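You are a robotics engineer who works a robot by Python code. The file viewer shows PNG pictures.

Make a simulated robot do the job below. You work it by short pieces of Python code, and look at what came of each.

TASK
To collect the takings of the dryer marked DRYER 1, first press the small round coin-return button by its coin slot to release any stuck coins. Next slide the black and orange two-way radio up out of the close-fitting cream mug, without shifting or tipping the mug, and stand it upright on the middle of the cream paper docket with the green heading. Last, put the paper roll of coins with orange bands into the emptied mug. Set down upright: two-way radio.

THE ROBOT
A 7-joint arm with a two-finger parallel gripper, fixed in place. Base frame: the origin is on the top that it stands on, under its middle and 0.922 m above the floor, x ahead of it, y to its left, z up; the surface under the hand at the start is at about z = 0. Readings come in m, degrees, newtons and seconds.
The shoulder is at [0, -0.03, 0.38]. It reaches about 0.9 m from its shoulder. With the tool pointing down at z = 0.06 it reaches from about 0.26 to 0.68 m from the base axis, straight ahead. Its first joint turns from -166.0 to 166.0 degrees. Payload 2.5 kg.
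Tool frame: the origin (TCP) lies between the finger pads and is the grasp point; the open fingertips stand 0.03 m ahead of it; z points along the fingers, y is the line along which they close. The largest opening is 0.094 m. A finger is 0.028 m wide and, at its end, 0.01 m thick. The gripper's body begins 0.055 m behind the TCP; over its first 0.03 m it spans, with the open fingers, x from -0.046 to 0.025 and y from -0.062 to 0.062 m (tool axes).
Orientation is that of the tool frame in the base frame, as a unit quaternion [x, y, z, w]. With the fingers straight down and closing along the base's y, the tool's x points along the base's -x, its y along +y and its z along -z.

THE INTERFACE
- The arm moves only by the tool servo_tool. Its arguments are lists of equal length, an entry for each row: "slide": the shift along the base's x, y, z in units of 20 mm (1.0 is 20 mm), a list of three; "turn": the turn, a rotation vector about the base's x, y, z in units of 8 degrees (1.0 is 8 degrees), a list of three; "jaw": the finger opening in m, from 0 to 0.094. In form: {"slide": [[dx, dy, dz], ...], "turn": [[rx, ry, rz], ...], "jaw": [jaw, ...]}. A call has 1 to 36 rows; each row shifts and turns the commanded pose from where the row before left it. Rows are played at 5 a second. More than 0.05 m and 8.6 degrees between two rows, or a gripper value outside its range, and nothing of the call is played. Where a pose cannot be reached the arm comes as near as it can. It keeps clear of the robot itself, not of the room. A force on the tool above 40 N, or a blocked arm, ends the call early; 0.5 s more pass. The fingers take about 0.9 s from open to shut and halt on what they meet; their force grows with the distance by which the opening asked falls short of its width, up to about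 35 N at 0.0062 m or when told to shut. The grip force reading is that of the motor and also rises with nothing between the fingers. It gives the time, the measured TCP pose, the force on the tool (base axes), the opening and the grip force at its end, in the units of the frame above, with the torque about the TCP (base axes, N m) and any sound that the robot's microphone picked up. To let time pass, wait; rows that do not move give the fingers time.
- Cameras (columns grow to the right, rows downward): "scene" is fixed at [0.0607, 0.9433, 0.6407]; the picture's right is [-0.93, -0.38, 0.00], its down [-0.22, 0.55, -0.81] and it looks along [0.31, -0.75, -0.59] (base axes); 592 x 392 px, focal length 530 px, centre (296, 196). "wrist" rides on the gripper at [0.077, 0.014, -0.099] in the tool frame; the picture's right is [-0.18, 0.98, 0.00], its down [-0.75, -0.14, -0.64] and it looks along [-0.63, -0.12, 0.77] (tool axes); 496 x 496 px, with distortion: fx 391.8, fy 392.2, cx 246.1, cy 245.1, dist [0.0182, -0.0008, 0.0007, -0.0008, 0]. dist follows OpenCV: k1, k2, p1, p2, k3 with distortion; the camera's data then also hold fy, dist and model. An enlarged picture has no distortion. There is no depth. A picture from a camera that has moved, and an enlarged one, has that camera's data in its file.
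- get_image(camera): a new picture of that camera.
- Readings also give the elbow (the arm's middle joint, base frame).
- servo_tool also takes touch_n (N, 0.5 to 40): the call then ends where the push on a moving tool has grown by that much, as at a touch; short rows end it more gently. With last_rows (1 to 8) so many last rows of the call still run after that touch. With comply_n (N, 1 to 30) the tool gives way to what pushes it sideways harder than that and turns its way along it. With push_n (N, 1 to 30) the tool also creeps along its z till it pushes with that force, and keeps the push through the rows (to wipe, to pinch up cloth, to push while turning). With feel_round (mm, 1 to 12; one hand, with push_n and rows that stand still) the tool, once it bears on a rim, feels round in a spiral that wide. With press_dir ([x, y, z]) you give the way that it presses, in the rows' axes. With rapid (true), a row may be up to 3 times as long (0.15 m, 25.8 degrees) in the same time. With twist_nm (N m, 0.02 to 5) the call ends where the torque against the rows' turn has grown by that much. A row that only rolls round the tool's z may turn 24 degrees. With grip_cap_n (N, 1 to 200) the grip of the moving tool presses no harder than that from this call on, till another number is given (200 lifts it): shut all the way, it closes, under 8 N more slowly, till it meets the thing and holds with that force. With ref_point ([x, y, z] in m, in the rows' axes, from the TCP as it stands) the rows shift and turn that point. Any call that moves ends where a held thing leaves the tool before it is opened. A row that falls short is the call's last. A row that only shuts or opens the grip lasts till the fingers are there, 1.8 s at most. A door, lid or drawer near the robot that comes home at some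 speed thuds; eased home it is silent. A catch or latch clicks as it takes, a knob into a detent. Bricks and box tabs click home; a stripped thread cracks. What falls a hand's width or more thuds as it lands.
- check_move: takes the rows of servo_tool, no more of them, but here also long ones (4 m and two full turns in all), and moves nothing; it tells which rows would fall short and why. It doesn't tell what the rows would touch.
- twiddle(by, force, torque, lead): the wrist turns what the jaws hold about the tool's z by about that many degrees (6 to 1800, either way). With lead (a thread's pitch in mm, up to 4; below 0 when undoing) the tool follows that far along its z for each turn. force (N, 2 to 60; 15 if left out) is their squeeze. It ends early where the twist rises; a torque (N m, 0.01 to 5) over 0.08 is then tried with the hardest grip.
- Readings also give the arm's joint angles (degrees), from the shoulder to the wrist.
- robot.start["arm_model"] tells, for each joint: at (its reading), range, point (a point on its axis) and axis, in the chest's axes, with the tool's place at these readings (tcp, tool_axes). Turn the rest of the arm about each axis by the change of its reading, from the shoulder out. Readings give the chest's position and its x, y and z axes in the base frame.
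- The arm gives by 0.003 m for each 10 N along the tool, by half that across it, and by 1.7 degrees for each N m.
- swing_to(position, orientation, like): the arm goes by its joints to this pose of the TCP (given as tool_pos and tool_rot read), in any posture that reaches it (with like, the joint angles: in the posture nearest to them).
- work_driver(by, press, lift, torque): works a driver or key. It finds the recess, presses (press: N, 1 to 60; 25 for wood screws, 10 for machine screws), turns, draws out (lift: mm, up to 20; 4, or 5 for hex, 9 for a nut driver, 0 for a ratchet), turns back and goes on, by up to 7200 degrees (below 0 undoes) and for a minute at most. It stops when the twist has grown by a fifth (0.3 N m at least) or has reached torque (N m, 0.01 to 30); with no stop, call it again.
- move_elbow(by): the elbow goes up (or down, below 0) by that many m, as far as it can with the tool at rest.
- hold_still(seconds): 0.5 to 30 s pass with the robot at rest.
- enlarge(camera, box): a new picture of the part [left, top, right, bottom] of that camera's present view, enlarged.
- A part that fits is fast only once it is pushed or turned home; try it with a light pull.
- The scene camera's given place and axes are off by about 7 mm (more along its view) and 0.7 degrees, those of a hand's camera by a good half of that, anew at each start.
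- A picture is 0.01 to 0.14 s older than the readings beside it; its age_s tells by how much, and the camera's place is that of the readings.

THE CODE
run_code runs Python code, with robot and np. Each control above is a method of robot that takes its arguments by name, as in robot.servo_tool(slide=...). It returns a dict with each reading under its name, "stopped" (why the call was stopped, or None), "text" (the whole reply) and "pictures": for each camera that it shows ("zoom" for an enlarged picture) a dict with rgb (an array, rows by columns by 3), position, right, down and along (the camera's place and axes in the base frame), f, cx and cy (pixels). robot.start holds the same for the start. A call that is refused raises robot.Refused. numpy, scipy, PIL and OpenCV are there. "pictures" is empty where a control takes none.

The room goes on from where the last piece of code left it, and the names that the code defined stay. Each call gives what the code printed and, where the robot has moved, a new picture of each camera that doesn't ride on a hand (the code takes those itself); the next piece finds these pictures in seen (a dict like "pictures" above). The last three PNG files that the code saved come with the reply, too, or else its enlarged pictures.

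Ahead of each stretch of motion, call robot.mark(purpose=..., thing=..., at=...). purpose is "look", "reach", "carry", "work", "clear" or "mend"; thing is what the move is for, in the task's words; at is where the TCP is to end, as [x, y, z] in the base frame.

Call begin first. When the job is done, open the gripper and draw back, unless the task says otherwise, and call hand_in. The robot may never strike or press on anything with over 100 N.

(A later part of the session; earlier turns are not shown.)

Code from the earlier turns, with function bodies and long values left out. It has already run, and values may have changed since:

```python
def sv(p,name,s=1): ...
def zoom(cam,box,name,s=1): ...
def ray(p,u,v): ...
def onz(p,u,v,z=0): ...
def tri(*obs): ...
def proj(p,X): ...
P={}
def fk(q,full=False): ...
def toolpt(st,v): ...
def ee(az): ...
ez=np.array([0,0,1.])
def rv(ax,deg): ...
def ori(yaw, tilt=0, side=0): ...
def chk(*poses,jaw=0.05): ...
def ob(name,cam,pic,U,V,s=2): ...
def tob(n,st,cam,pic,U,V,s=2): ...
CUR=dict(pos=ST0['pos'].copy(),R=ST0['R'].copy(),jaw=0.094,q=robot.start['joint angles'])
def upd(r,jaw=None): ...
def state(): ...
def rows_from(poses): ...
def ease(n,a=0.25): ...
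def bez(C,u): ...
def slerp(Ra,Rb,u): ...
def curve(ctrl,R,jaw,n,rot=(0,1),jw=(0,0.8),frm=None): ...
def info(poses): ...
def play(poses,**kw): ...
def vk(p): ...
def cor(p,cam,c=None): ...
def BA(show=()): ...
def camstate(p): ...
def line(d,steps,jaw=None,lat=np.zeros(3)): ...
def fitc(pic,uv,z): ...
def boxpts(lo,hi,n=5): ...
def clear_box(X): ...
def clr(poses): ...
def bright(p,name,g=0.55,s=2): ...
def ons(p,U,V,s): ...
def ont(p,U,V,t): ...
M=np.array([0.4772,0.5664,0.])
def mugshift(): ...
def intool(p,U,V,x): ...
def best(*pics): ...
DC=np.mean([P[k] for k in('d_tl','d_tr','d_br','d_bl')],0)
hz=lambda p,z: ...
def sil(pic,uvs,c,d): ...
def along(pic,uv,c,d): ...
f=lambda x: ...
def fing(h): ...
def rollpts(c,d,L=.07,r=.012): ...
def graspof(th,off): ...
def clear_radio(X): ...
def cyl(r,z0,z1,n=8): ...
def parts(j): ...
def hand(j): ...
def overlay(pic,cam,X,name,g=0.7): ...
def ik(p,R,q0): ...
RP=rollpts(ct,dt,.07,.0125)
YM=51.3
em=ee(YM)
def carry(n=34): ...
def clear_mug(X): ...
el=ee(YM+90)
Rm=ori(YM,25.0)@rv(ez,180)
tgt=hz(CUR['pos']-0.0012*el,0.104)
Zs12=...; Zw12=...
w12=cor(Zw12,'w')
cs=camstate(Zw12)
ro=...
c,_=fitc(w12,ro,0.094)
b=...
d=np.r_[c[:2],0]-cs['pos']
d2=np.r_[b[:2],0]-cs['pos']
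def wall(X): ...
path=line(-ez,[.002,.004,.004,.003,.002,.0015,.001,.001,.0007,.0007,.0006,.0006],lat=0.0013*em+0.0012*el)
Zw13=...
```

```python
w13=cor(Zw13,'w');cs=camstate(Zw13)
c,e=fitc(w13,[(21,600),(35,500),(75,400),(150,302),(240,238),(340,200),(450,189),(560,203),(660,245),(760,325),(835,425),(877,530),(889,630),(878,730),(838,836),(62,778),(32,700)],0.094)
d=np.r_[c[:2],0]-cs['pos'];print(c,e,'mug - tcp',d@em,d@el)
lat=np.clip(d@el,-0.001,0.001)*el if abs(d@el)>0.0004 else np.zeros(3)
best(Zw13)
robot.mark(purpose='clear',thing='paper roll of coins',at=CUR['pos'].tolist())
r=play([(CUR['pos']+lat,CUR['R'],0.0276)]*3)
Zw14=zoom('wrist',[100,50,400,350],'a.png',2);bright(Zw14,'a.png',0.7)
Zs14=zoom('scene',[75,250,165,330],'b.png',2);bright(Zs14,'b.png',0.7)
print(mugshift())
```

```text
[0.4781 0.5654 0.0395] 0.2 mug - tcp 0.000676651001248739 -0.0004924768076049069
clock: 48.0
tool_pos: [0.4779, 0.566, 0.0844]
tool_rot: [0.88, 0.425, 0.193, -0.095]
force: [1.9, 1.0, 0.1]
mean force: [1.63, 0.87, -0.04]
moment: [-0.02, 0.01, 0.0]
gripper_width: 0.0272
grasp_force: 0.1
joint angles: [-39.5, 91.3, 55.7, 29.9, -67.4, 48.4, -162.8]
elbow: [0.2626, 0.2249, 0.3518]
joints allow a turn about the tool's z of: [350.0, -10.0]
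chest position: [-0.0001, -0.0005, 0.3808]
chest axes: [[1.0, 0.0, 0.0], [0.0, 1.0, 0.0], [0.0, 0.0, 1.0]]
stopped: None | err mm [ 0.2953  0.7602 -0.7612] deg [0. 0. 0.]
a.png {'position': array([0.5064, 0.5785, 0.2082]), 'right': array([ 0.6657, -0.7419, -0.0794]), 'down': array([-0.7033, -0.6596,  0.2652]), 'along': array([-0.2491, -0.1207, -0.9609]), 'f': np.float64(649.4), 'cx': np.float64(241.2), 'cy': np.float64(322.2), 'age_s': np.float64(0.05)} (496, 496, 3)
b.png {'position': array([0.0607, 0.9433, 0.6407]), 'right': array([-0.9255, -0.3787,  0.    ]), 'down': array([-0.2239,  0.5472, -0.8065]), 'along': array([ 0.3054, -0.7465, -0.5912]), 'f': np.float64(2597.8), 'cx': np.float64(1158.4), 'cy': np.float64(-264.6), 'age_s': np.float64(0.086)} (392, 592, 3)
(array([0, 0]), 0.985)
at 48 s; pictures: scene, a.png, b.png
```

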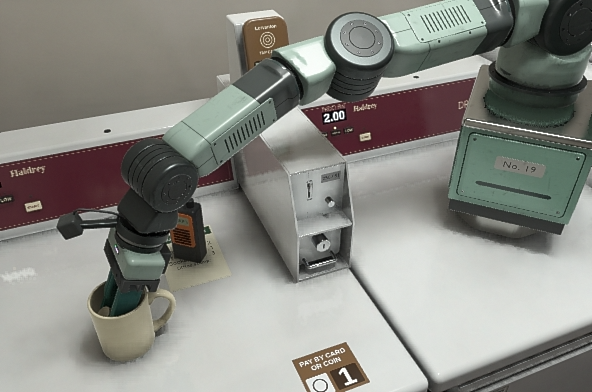

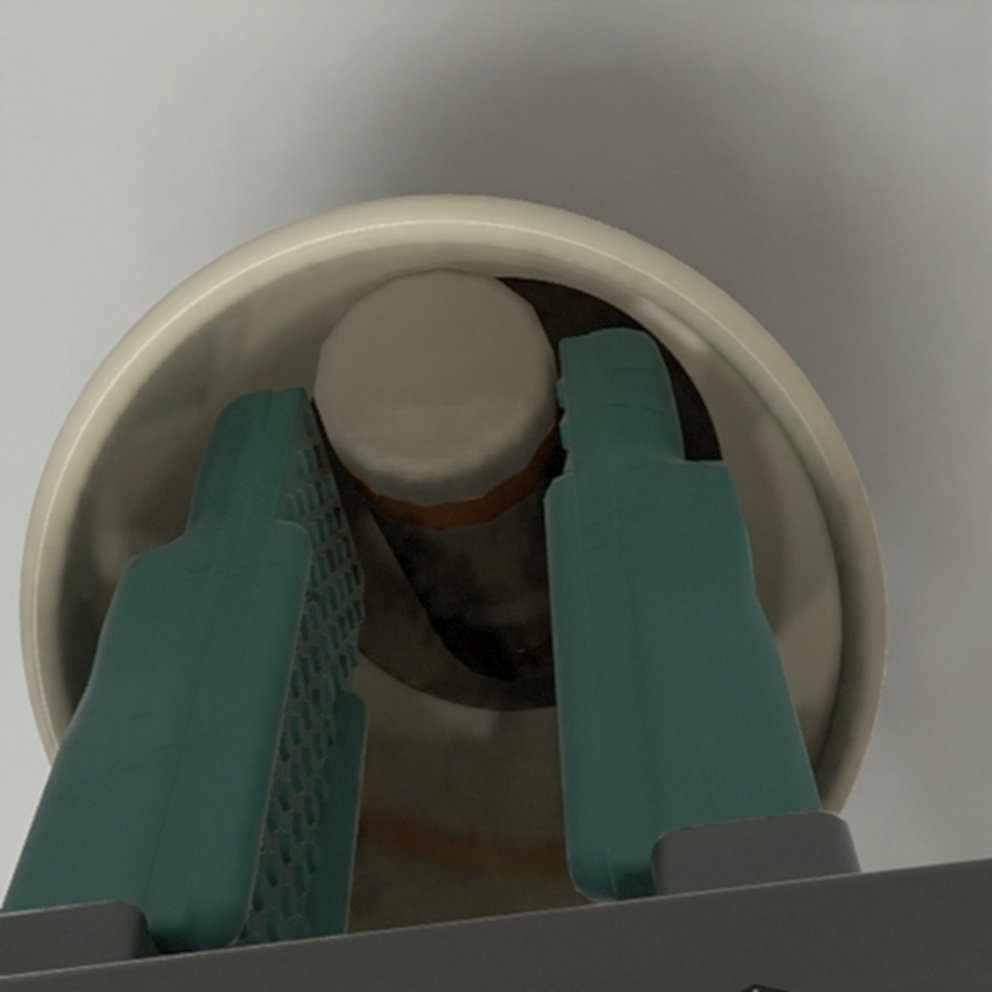

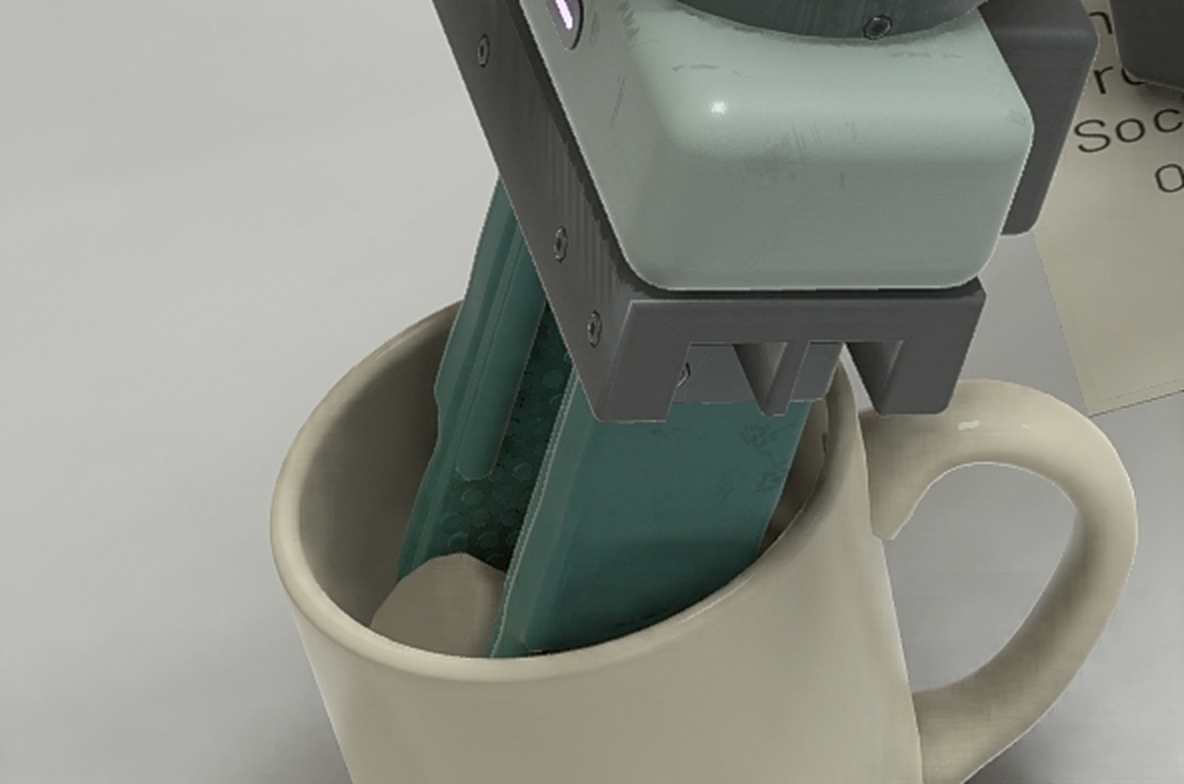

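```python
best(Zw14);p0,Ra=CUR['pos'].copy(),CUR['R'].copy()
dz=np.cumsum([.002,.004,.006,.008,.010,.012,.015,.018,.02,.02,.018,.014,.009,.004])
path=[(p0+z*ez-em*np.interp(z,[0,.006,.02,.05,.16],[0,0,.002,.005,.03]),Ra,float(np.interp(z,[0,.06,.15],[.0276,.0276,.094]))) for z in dz]
if 'every row' in info(path):
    robot.mark(purpose='clear',thing='paper roll of coins',at=path[-1][0].tolist())
    r=play(path)
    Zw15=zoom('wrist',[120,60,460,400],'a.png',2);bright(Zw15,'a.png',0.7)
    Zs15=zoom('scene',[60,160,370,370],'b.png',2)
    Zs15b=zoom('scene',[140,165,260,300],'c.png',2)
    print(mugshift())
    c=cor(Zs15b,'s');print('docket centre px',proj(c,DC)*2,[proj(c,P[k])*2 for k in('d_tl','d_tr','d_br','d_bl')])
```

```text
rows 14 max mm 20.5 max deg 0.0
every row is in reach
clock: 51.1
tool_pos: [0.4581, 0.5409, 0.2433]
tool_rot: [0.879, 0.424, 0.195, -0.095]
force: [0.5, 0.3, 0.2]
moment: [-0.02, 0.02, -0.01]
gripper_width: 0.0939
grasp_force: 0.1
joint angles: [-29.9, 70.6, 56.8, 54.6, -65.8, 54.1, -152.1]
elbow: [0.2884, 0.1753, 0.4799]
joints allow a turn about the tool's z of: [360.0, -20.0]
chest position: [-0.0001, -0.0005, 0.3808]
chest axes: [[1.0, 0.0, 0.0], [0.0, 1.0, 0.0], [0.0, 0.0, 1.0]]
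stopped: None | err mm [-0.7847 -1.2563 -2.1411] deg [ 0.1304 -0.2128 -0.0739]
a.png {'position': array([0.4859, 0.5538, 0.3653]), 'right': array([ 0.6651, -0.7425, -0.0794]), 'down': array([-0.7043, -0.6591,  0.2638]), 'along': array([-0.2482, -0.1195, -0.9614]), 'f': np.float64(573.6), 'cx': np.float64(184.0), 'cy': np.float64(270.0), 'age_s': np.float64(0.051)} (496, 496, 3)
b.png {'position': array([0.0607, 0.9433, 0.6407]), 'right': array([-0.9255, -0.3787,  0.    ]), 'down': array([-0.2239,  0.5472, -0.8065]), 'along': array([ 0.3054, -0.7465, -0.5912]), 'f': np.float64(989.6), 'cx': np.float64(447.2), 'cy': np.float64(67.2), 'age_s': np.float64(0.088)} (392, 592, 3)
c.png {'position': array([0.0607, 0.9433, 0.6407]), 'right': array([-0.9255, -0.3787,  0.    ]), 'down': array([-0.2239,  0.5472, -0.8065]), 'along': array([ 0.3054, -0.7465, -0.5912]), 'f': np.float64(1539.4), 'cx': np.float64(574.8), 'cy': np.float64(90.0), 'age_s': np.float64(0.088)} (392, 592, 3)
(array([1, 0]), 0.985)
docket centre px [543.7681 528.3514] [array([327.0849, 424.5091]), array([647.9158, 347.4769]), array([778.7366, 640.9552]), array([422.868 , 739.0451])]
at 51 s; pictures: scene, a.png, b.png, c.png
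```

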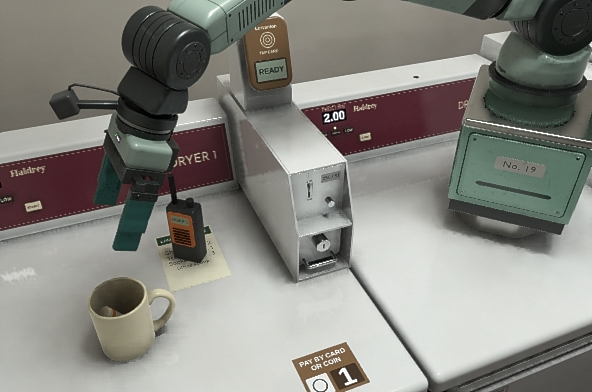

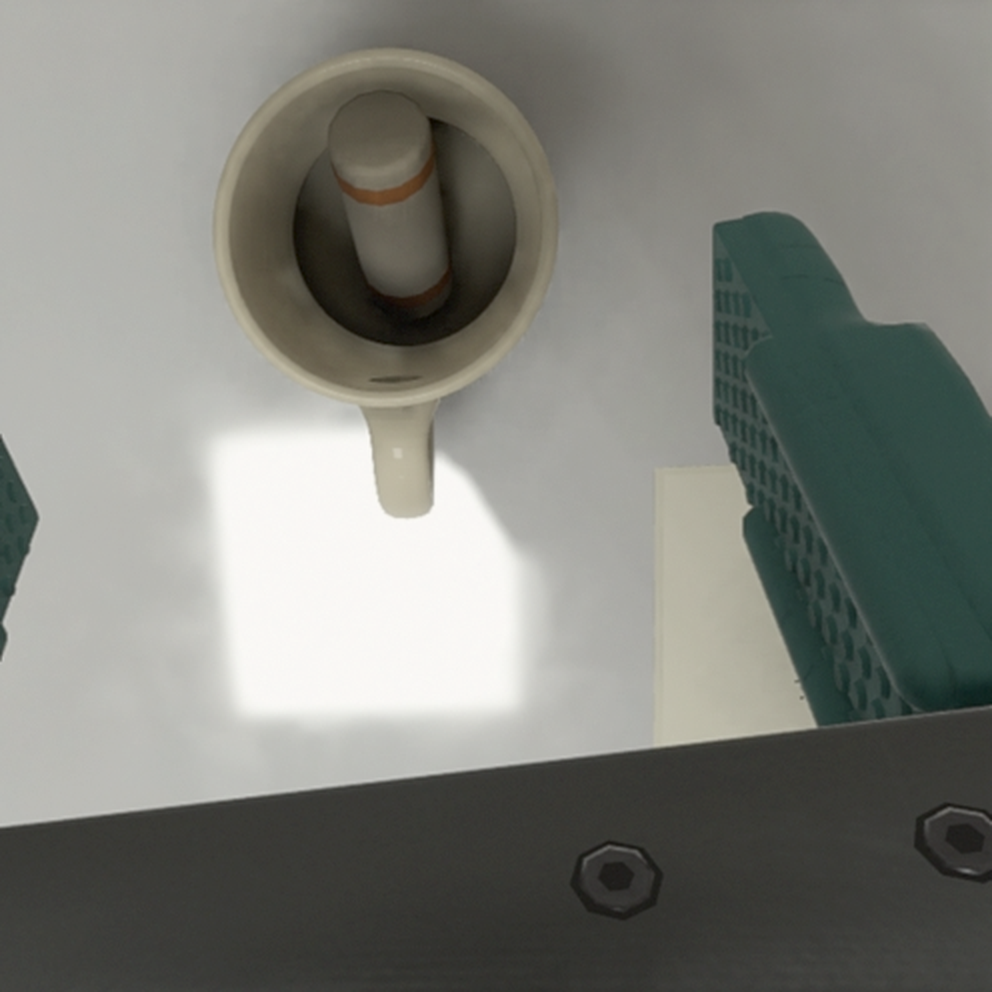

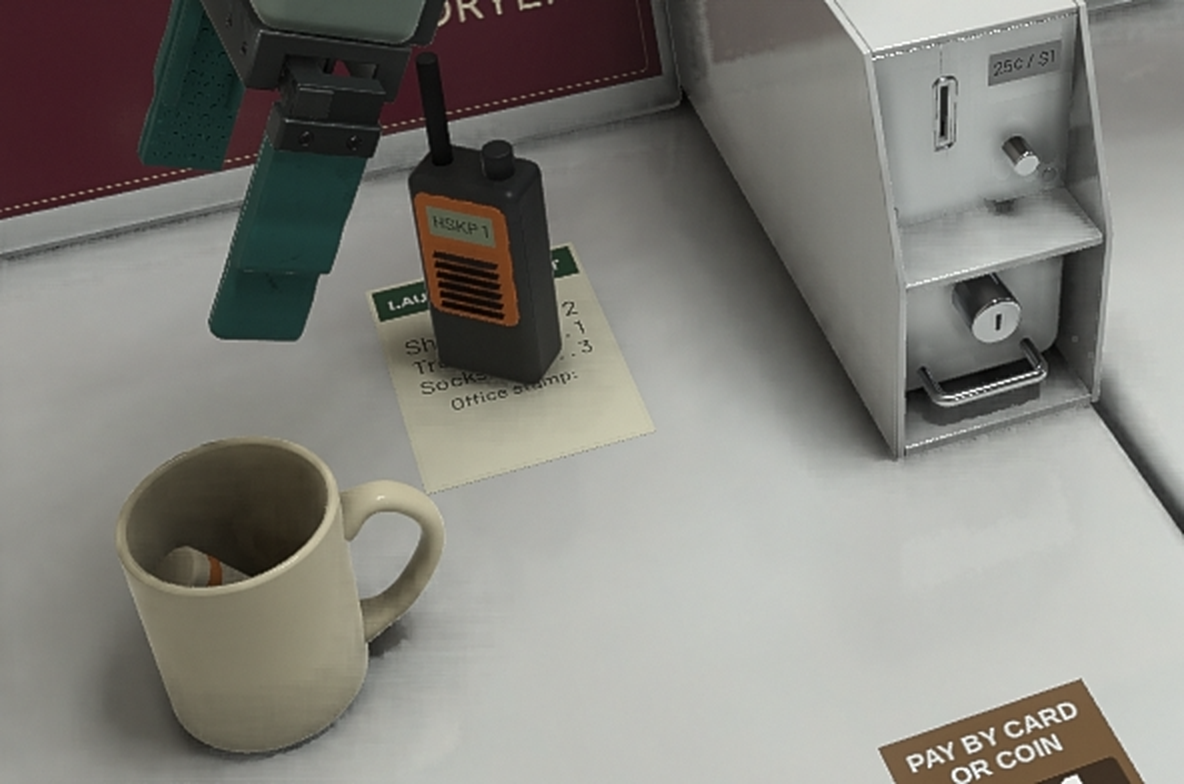

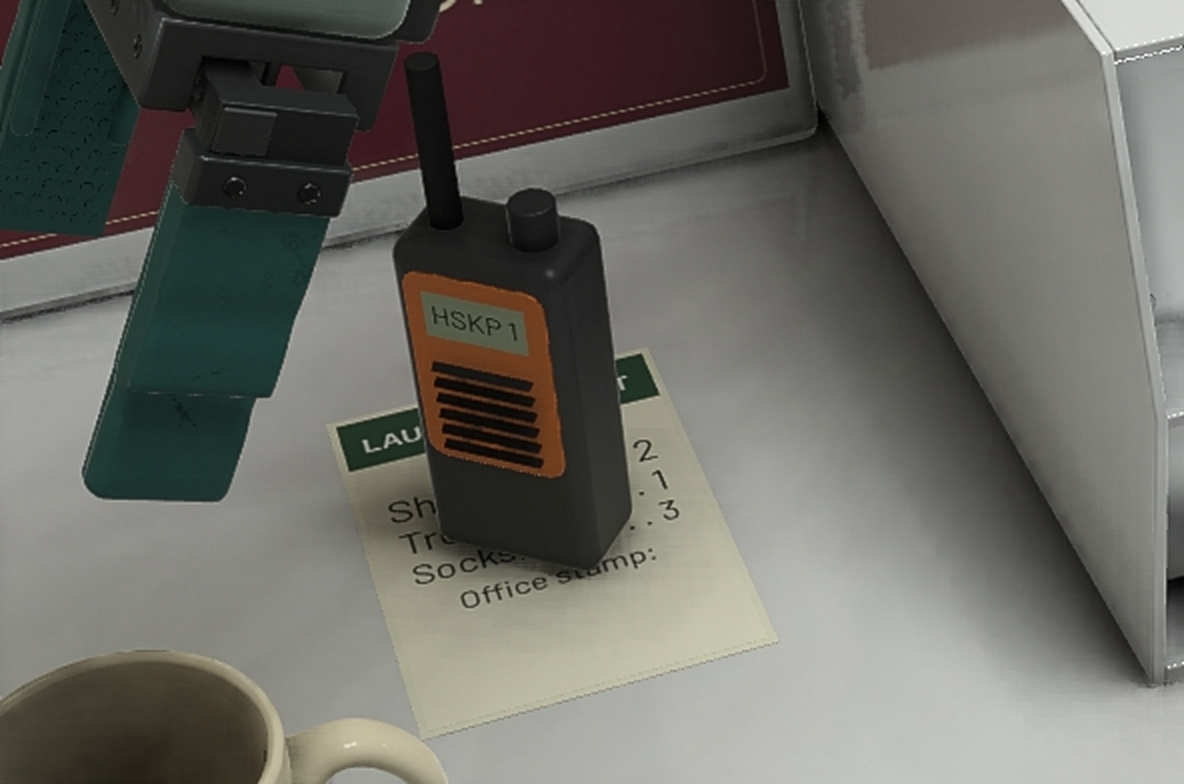

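Request:
hand_in()

```text
Handed in.
```

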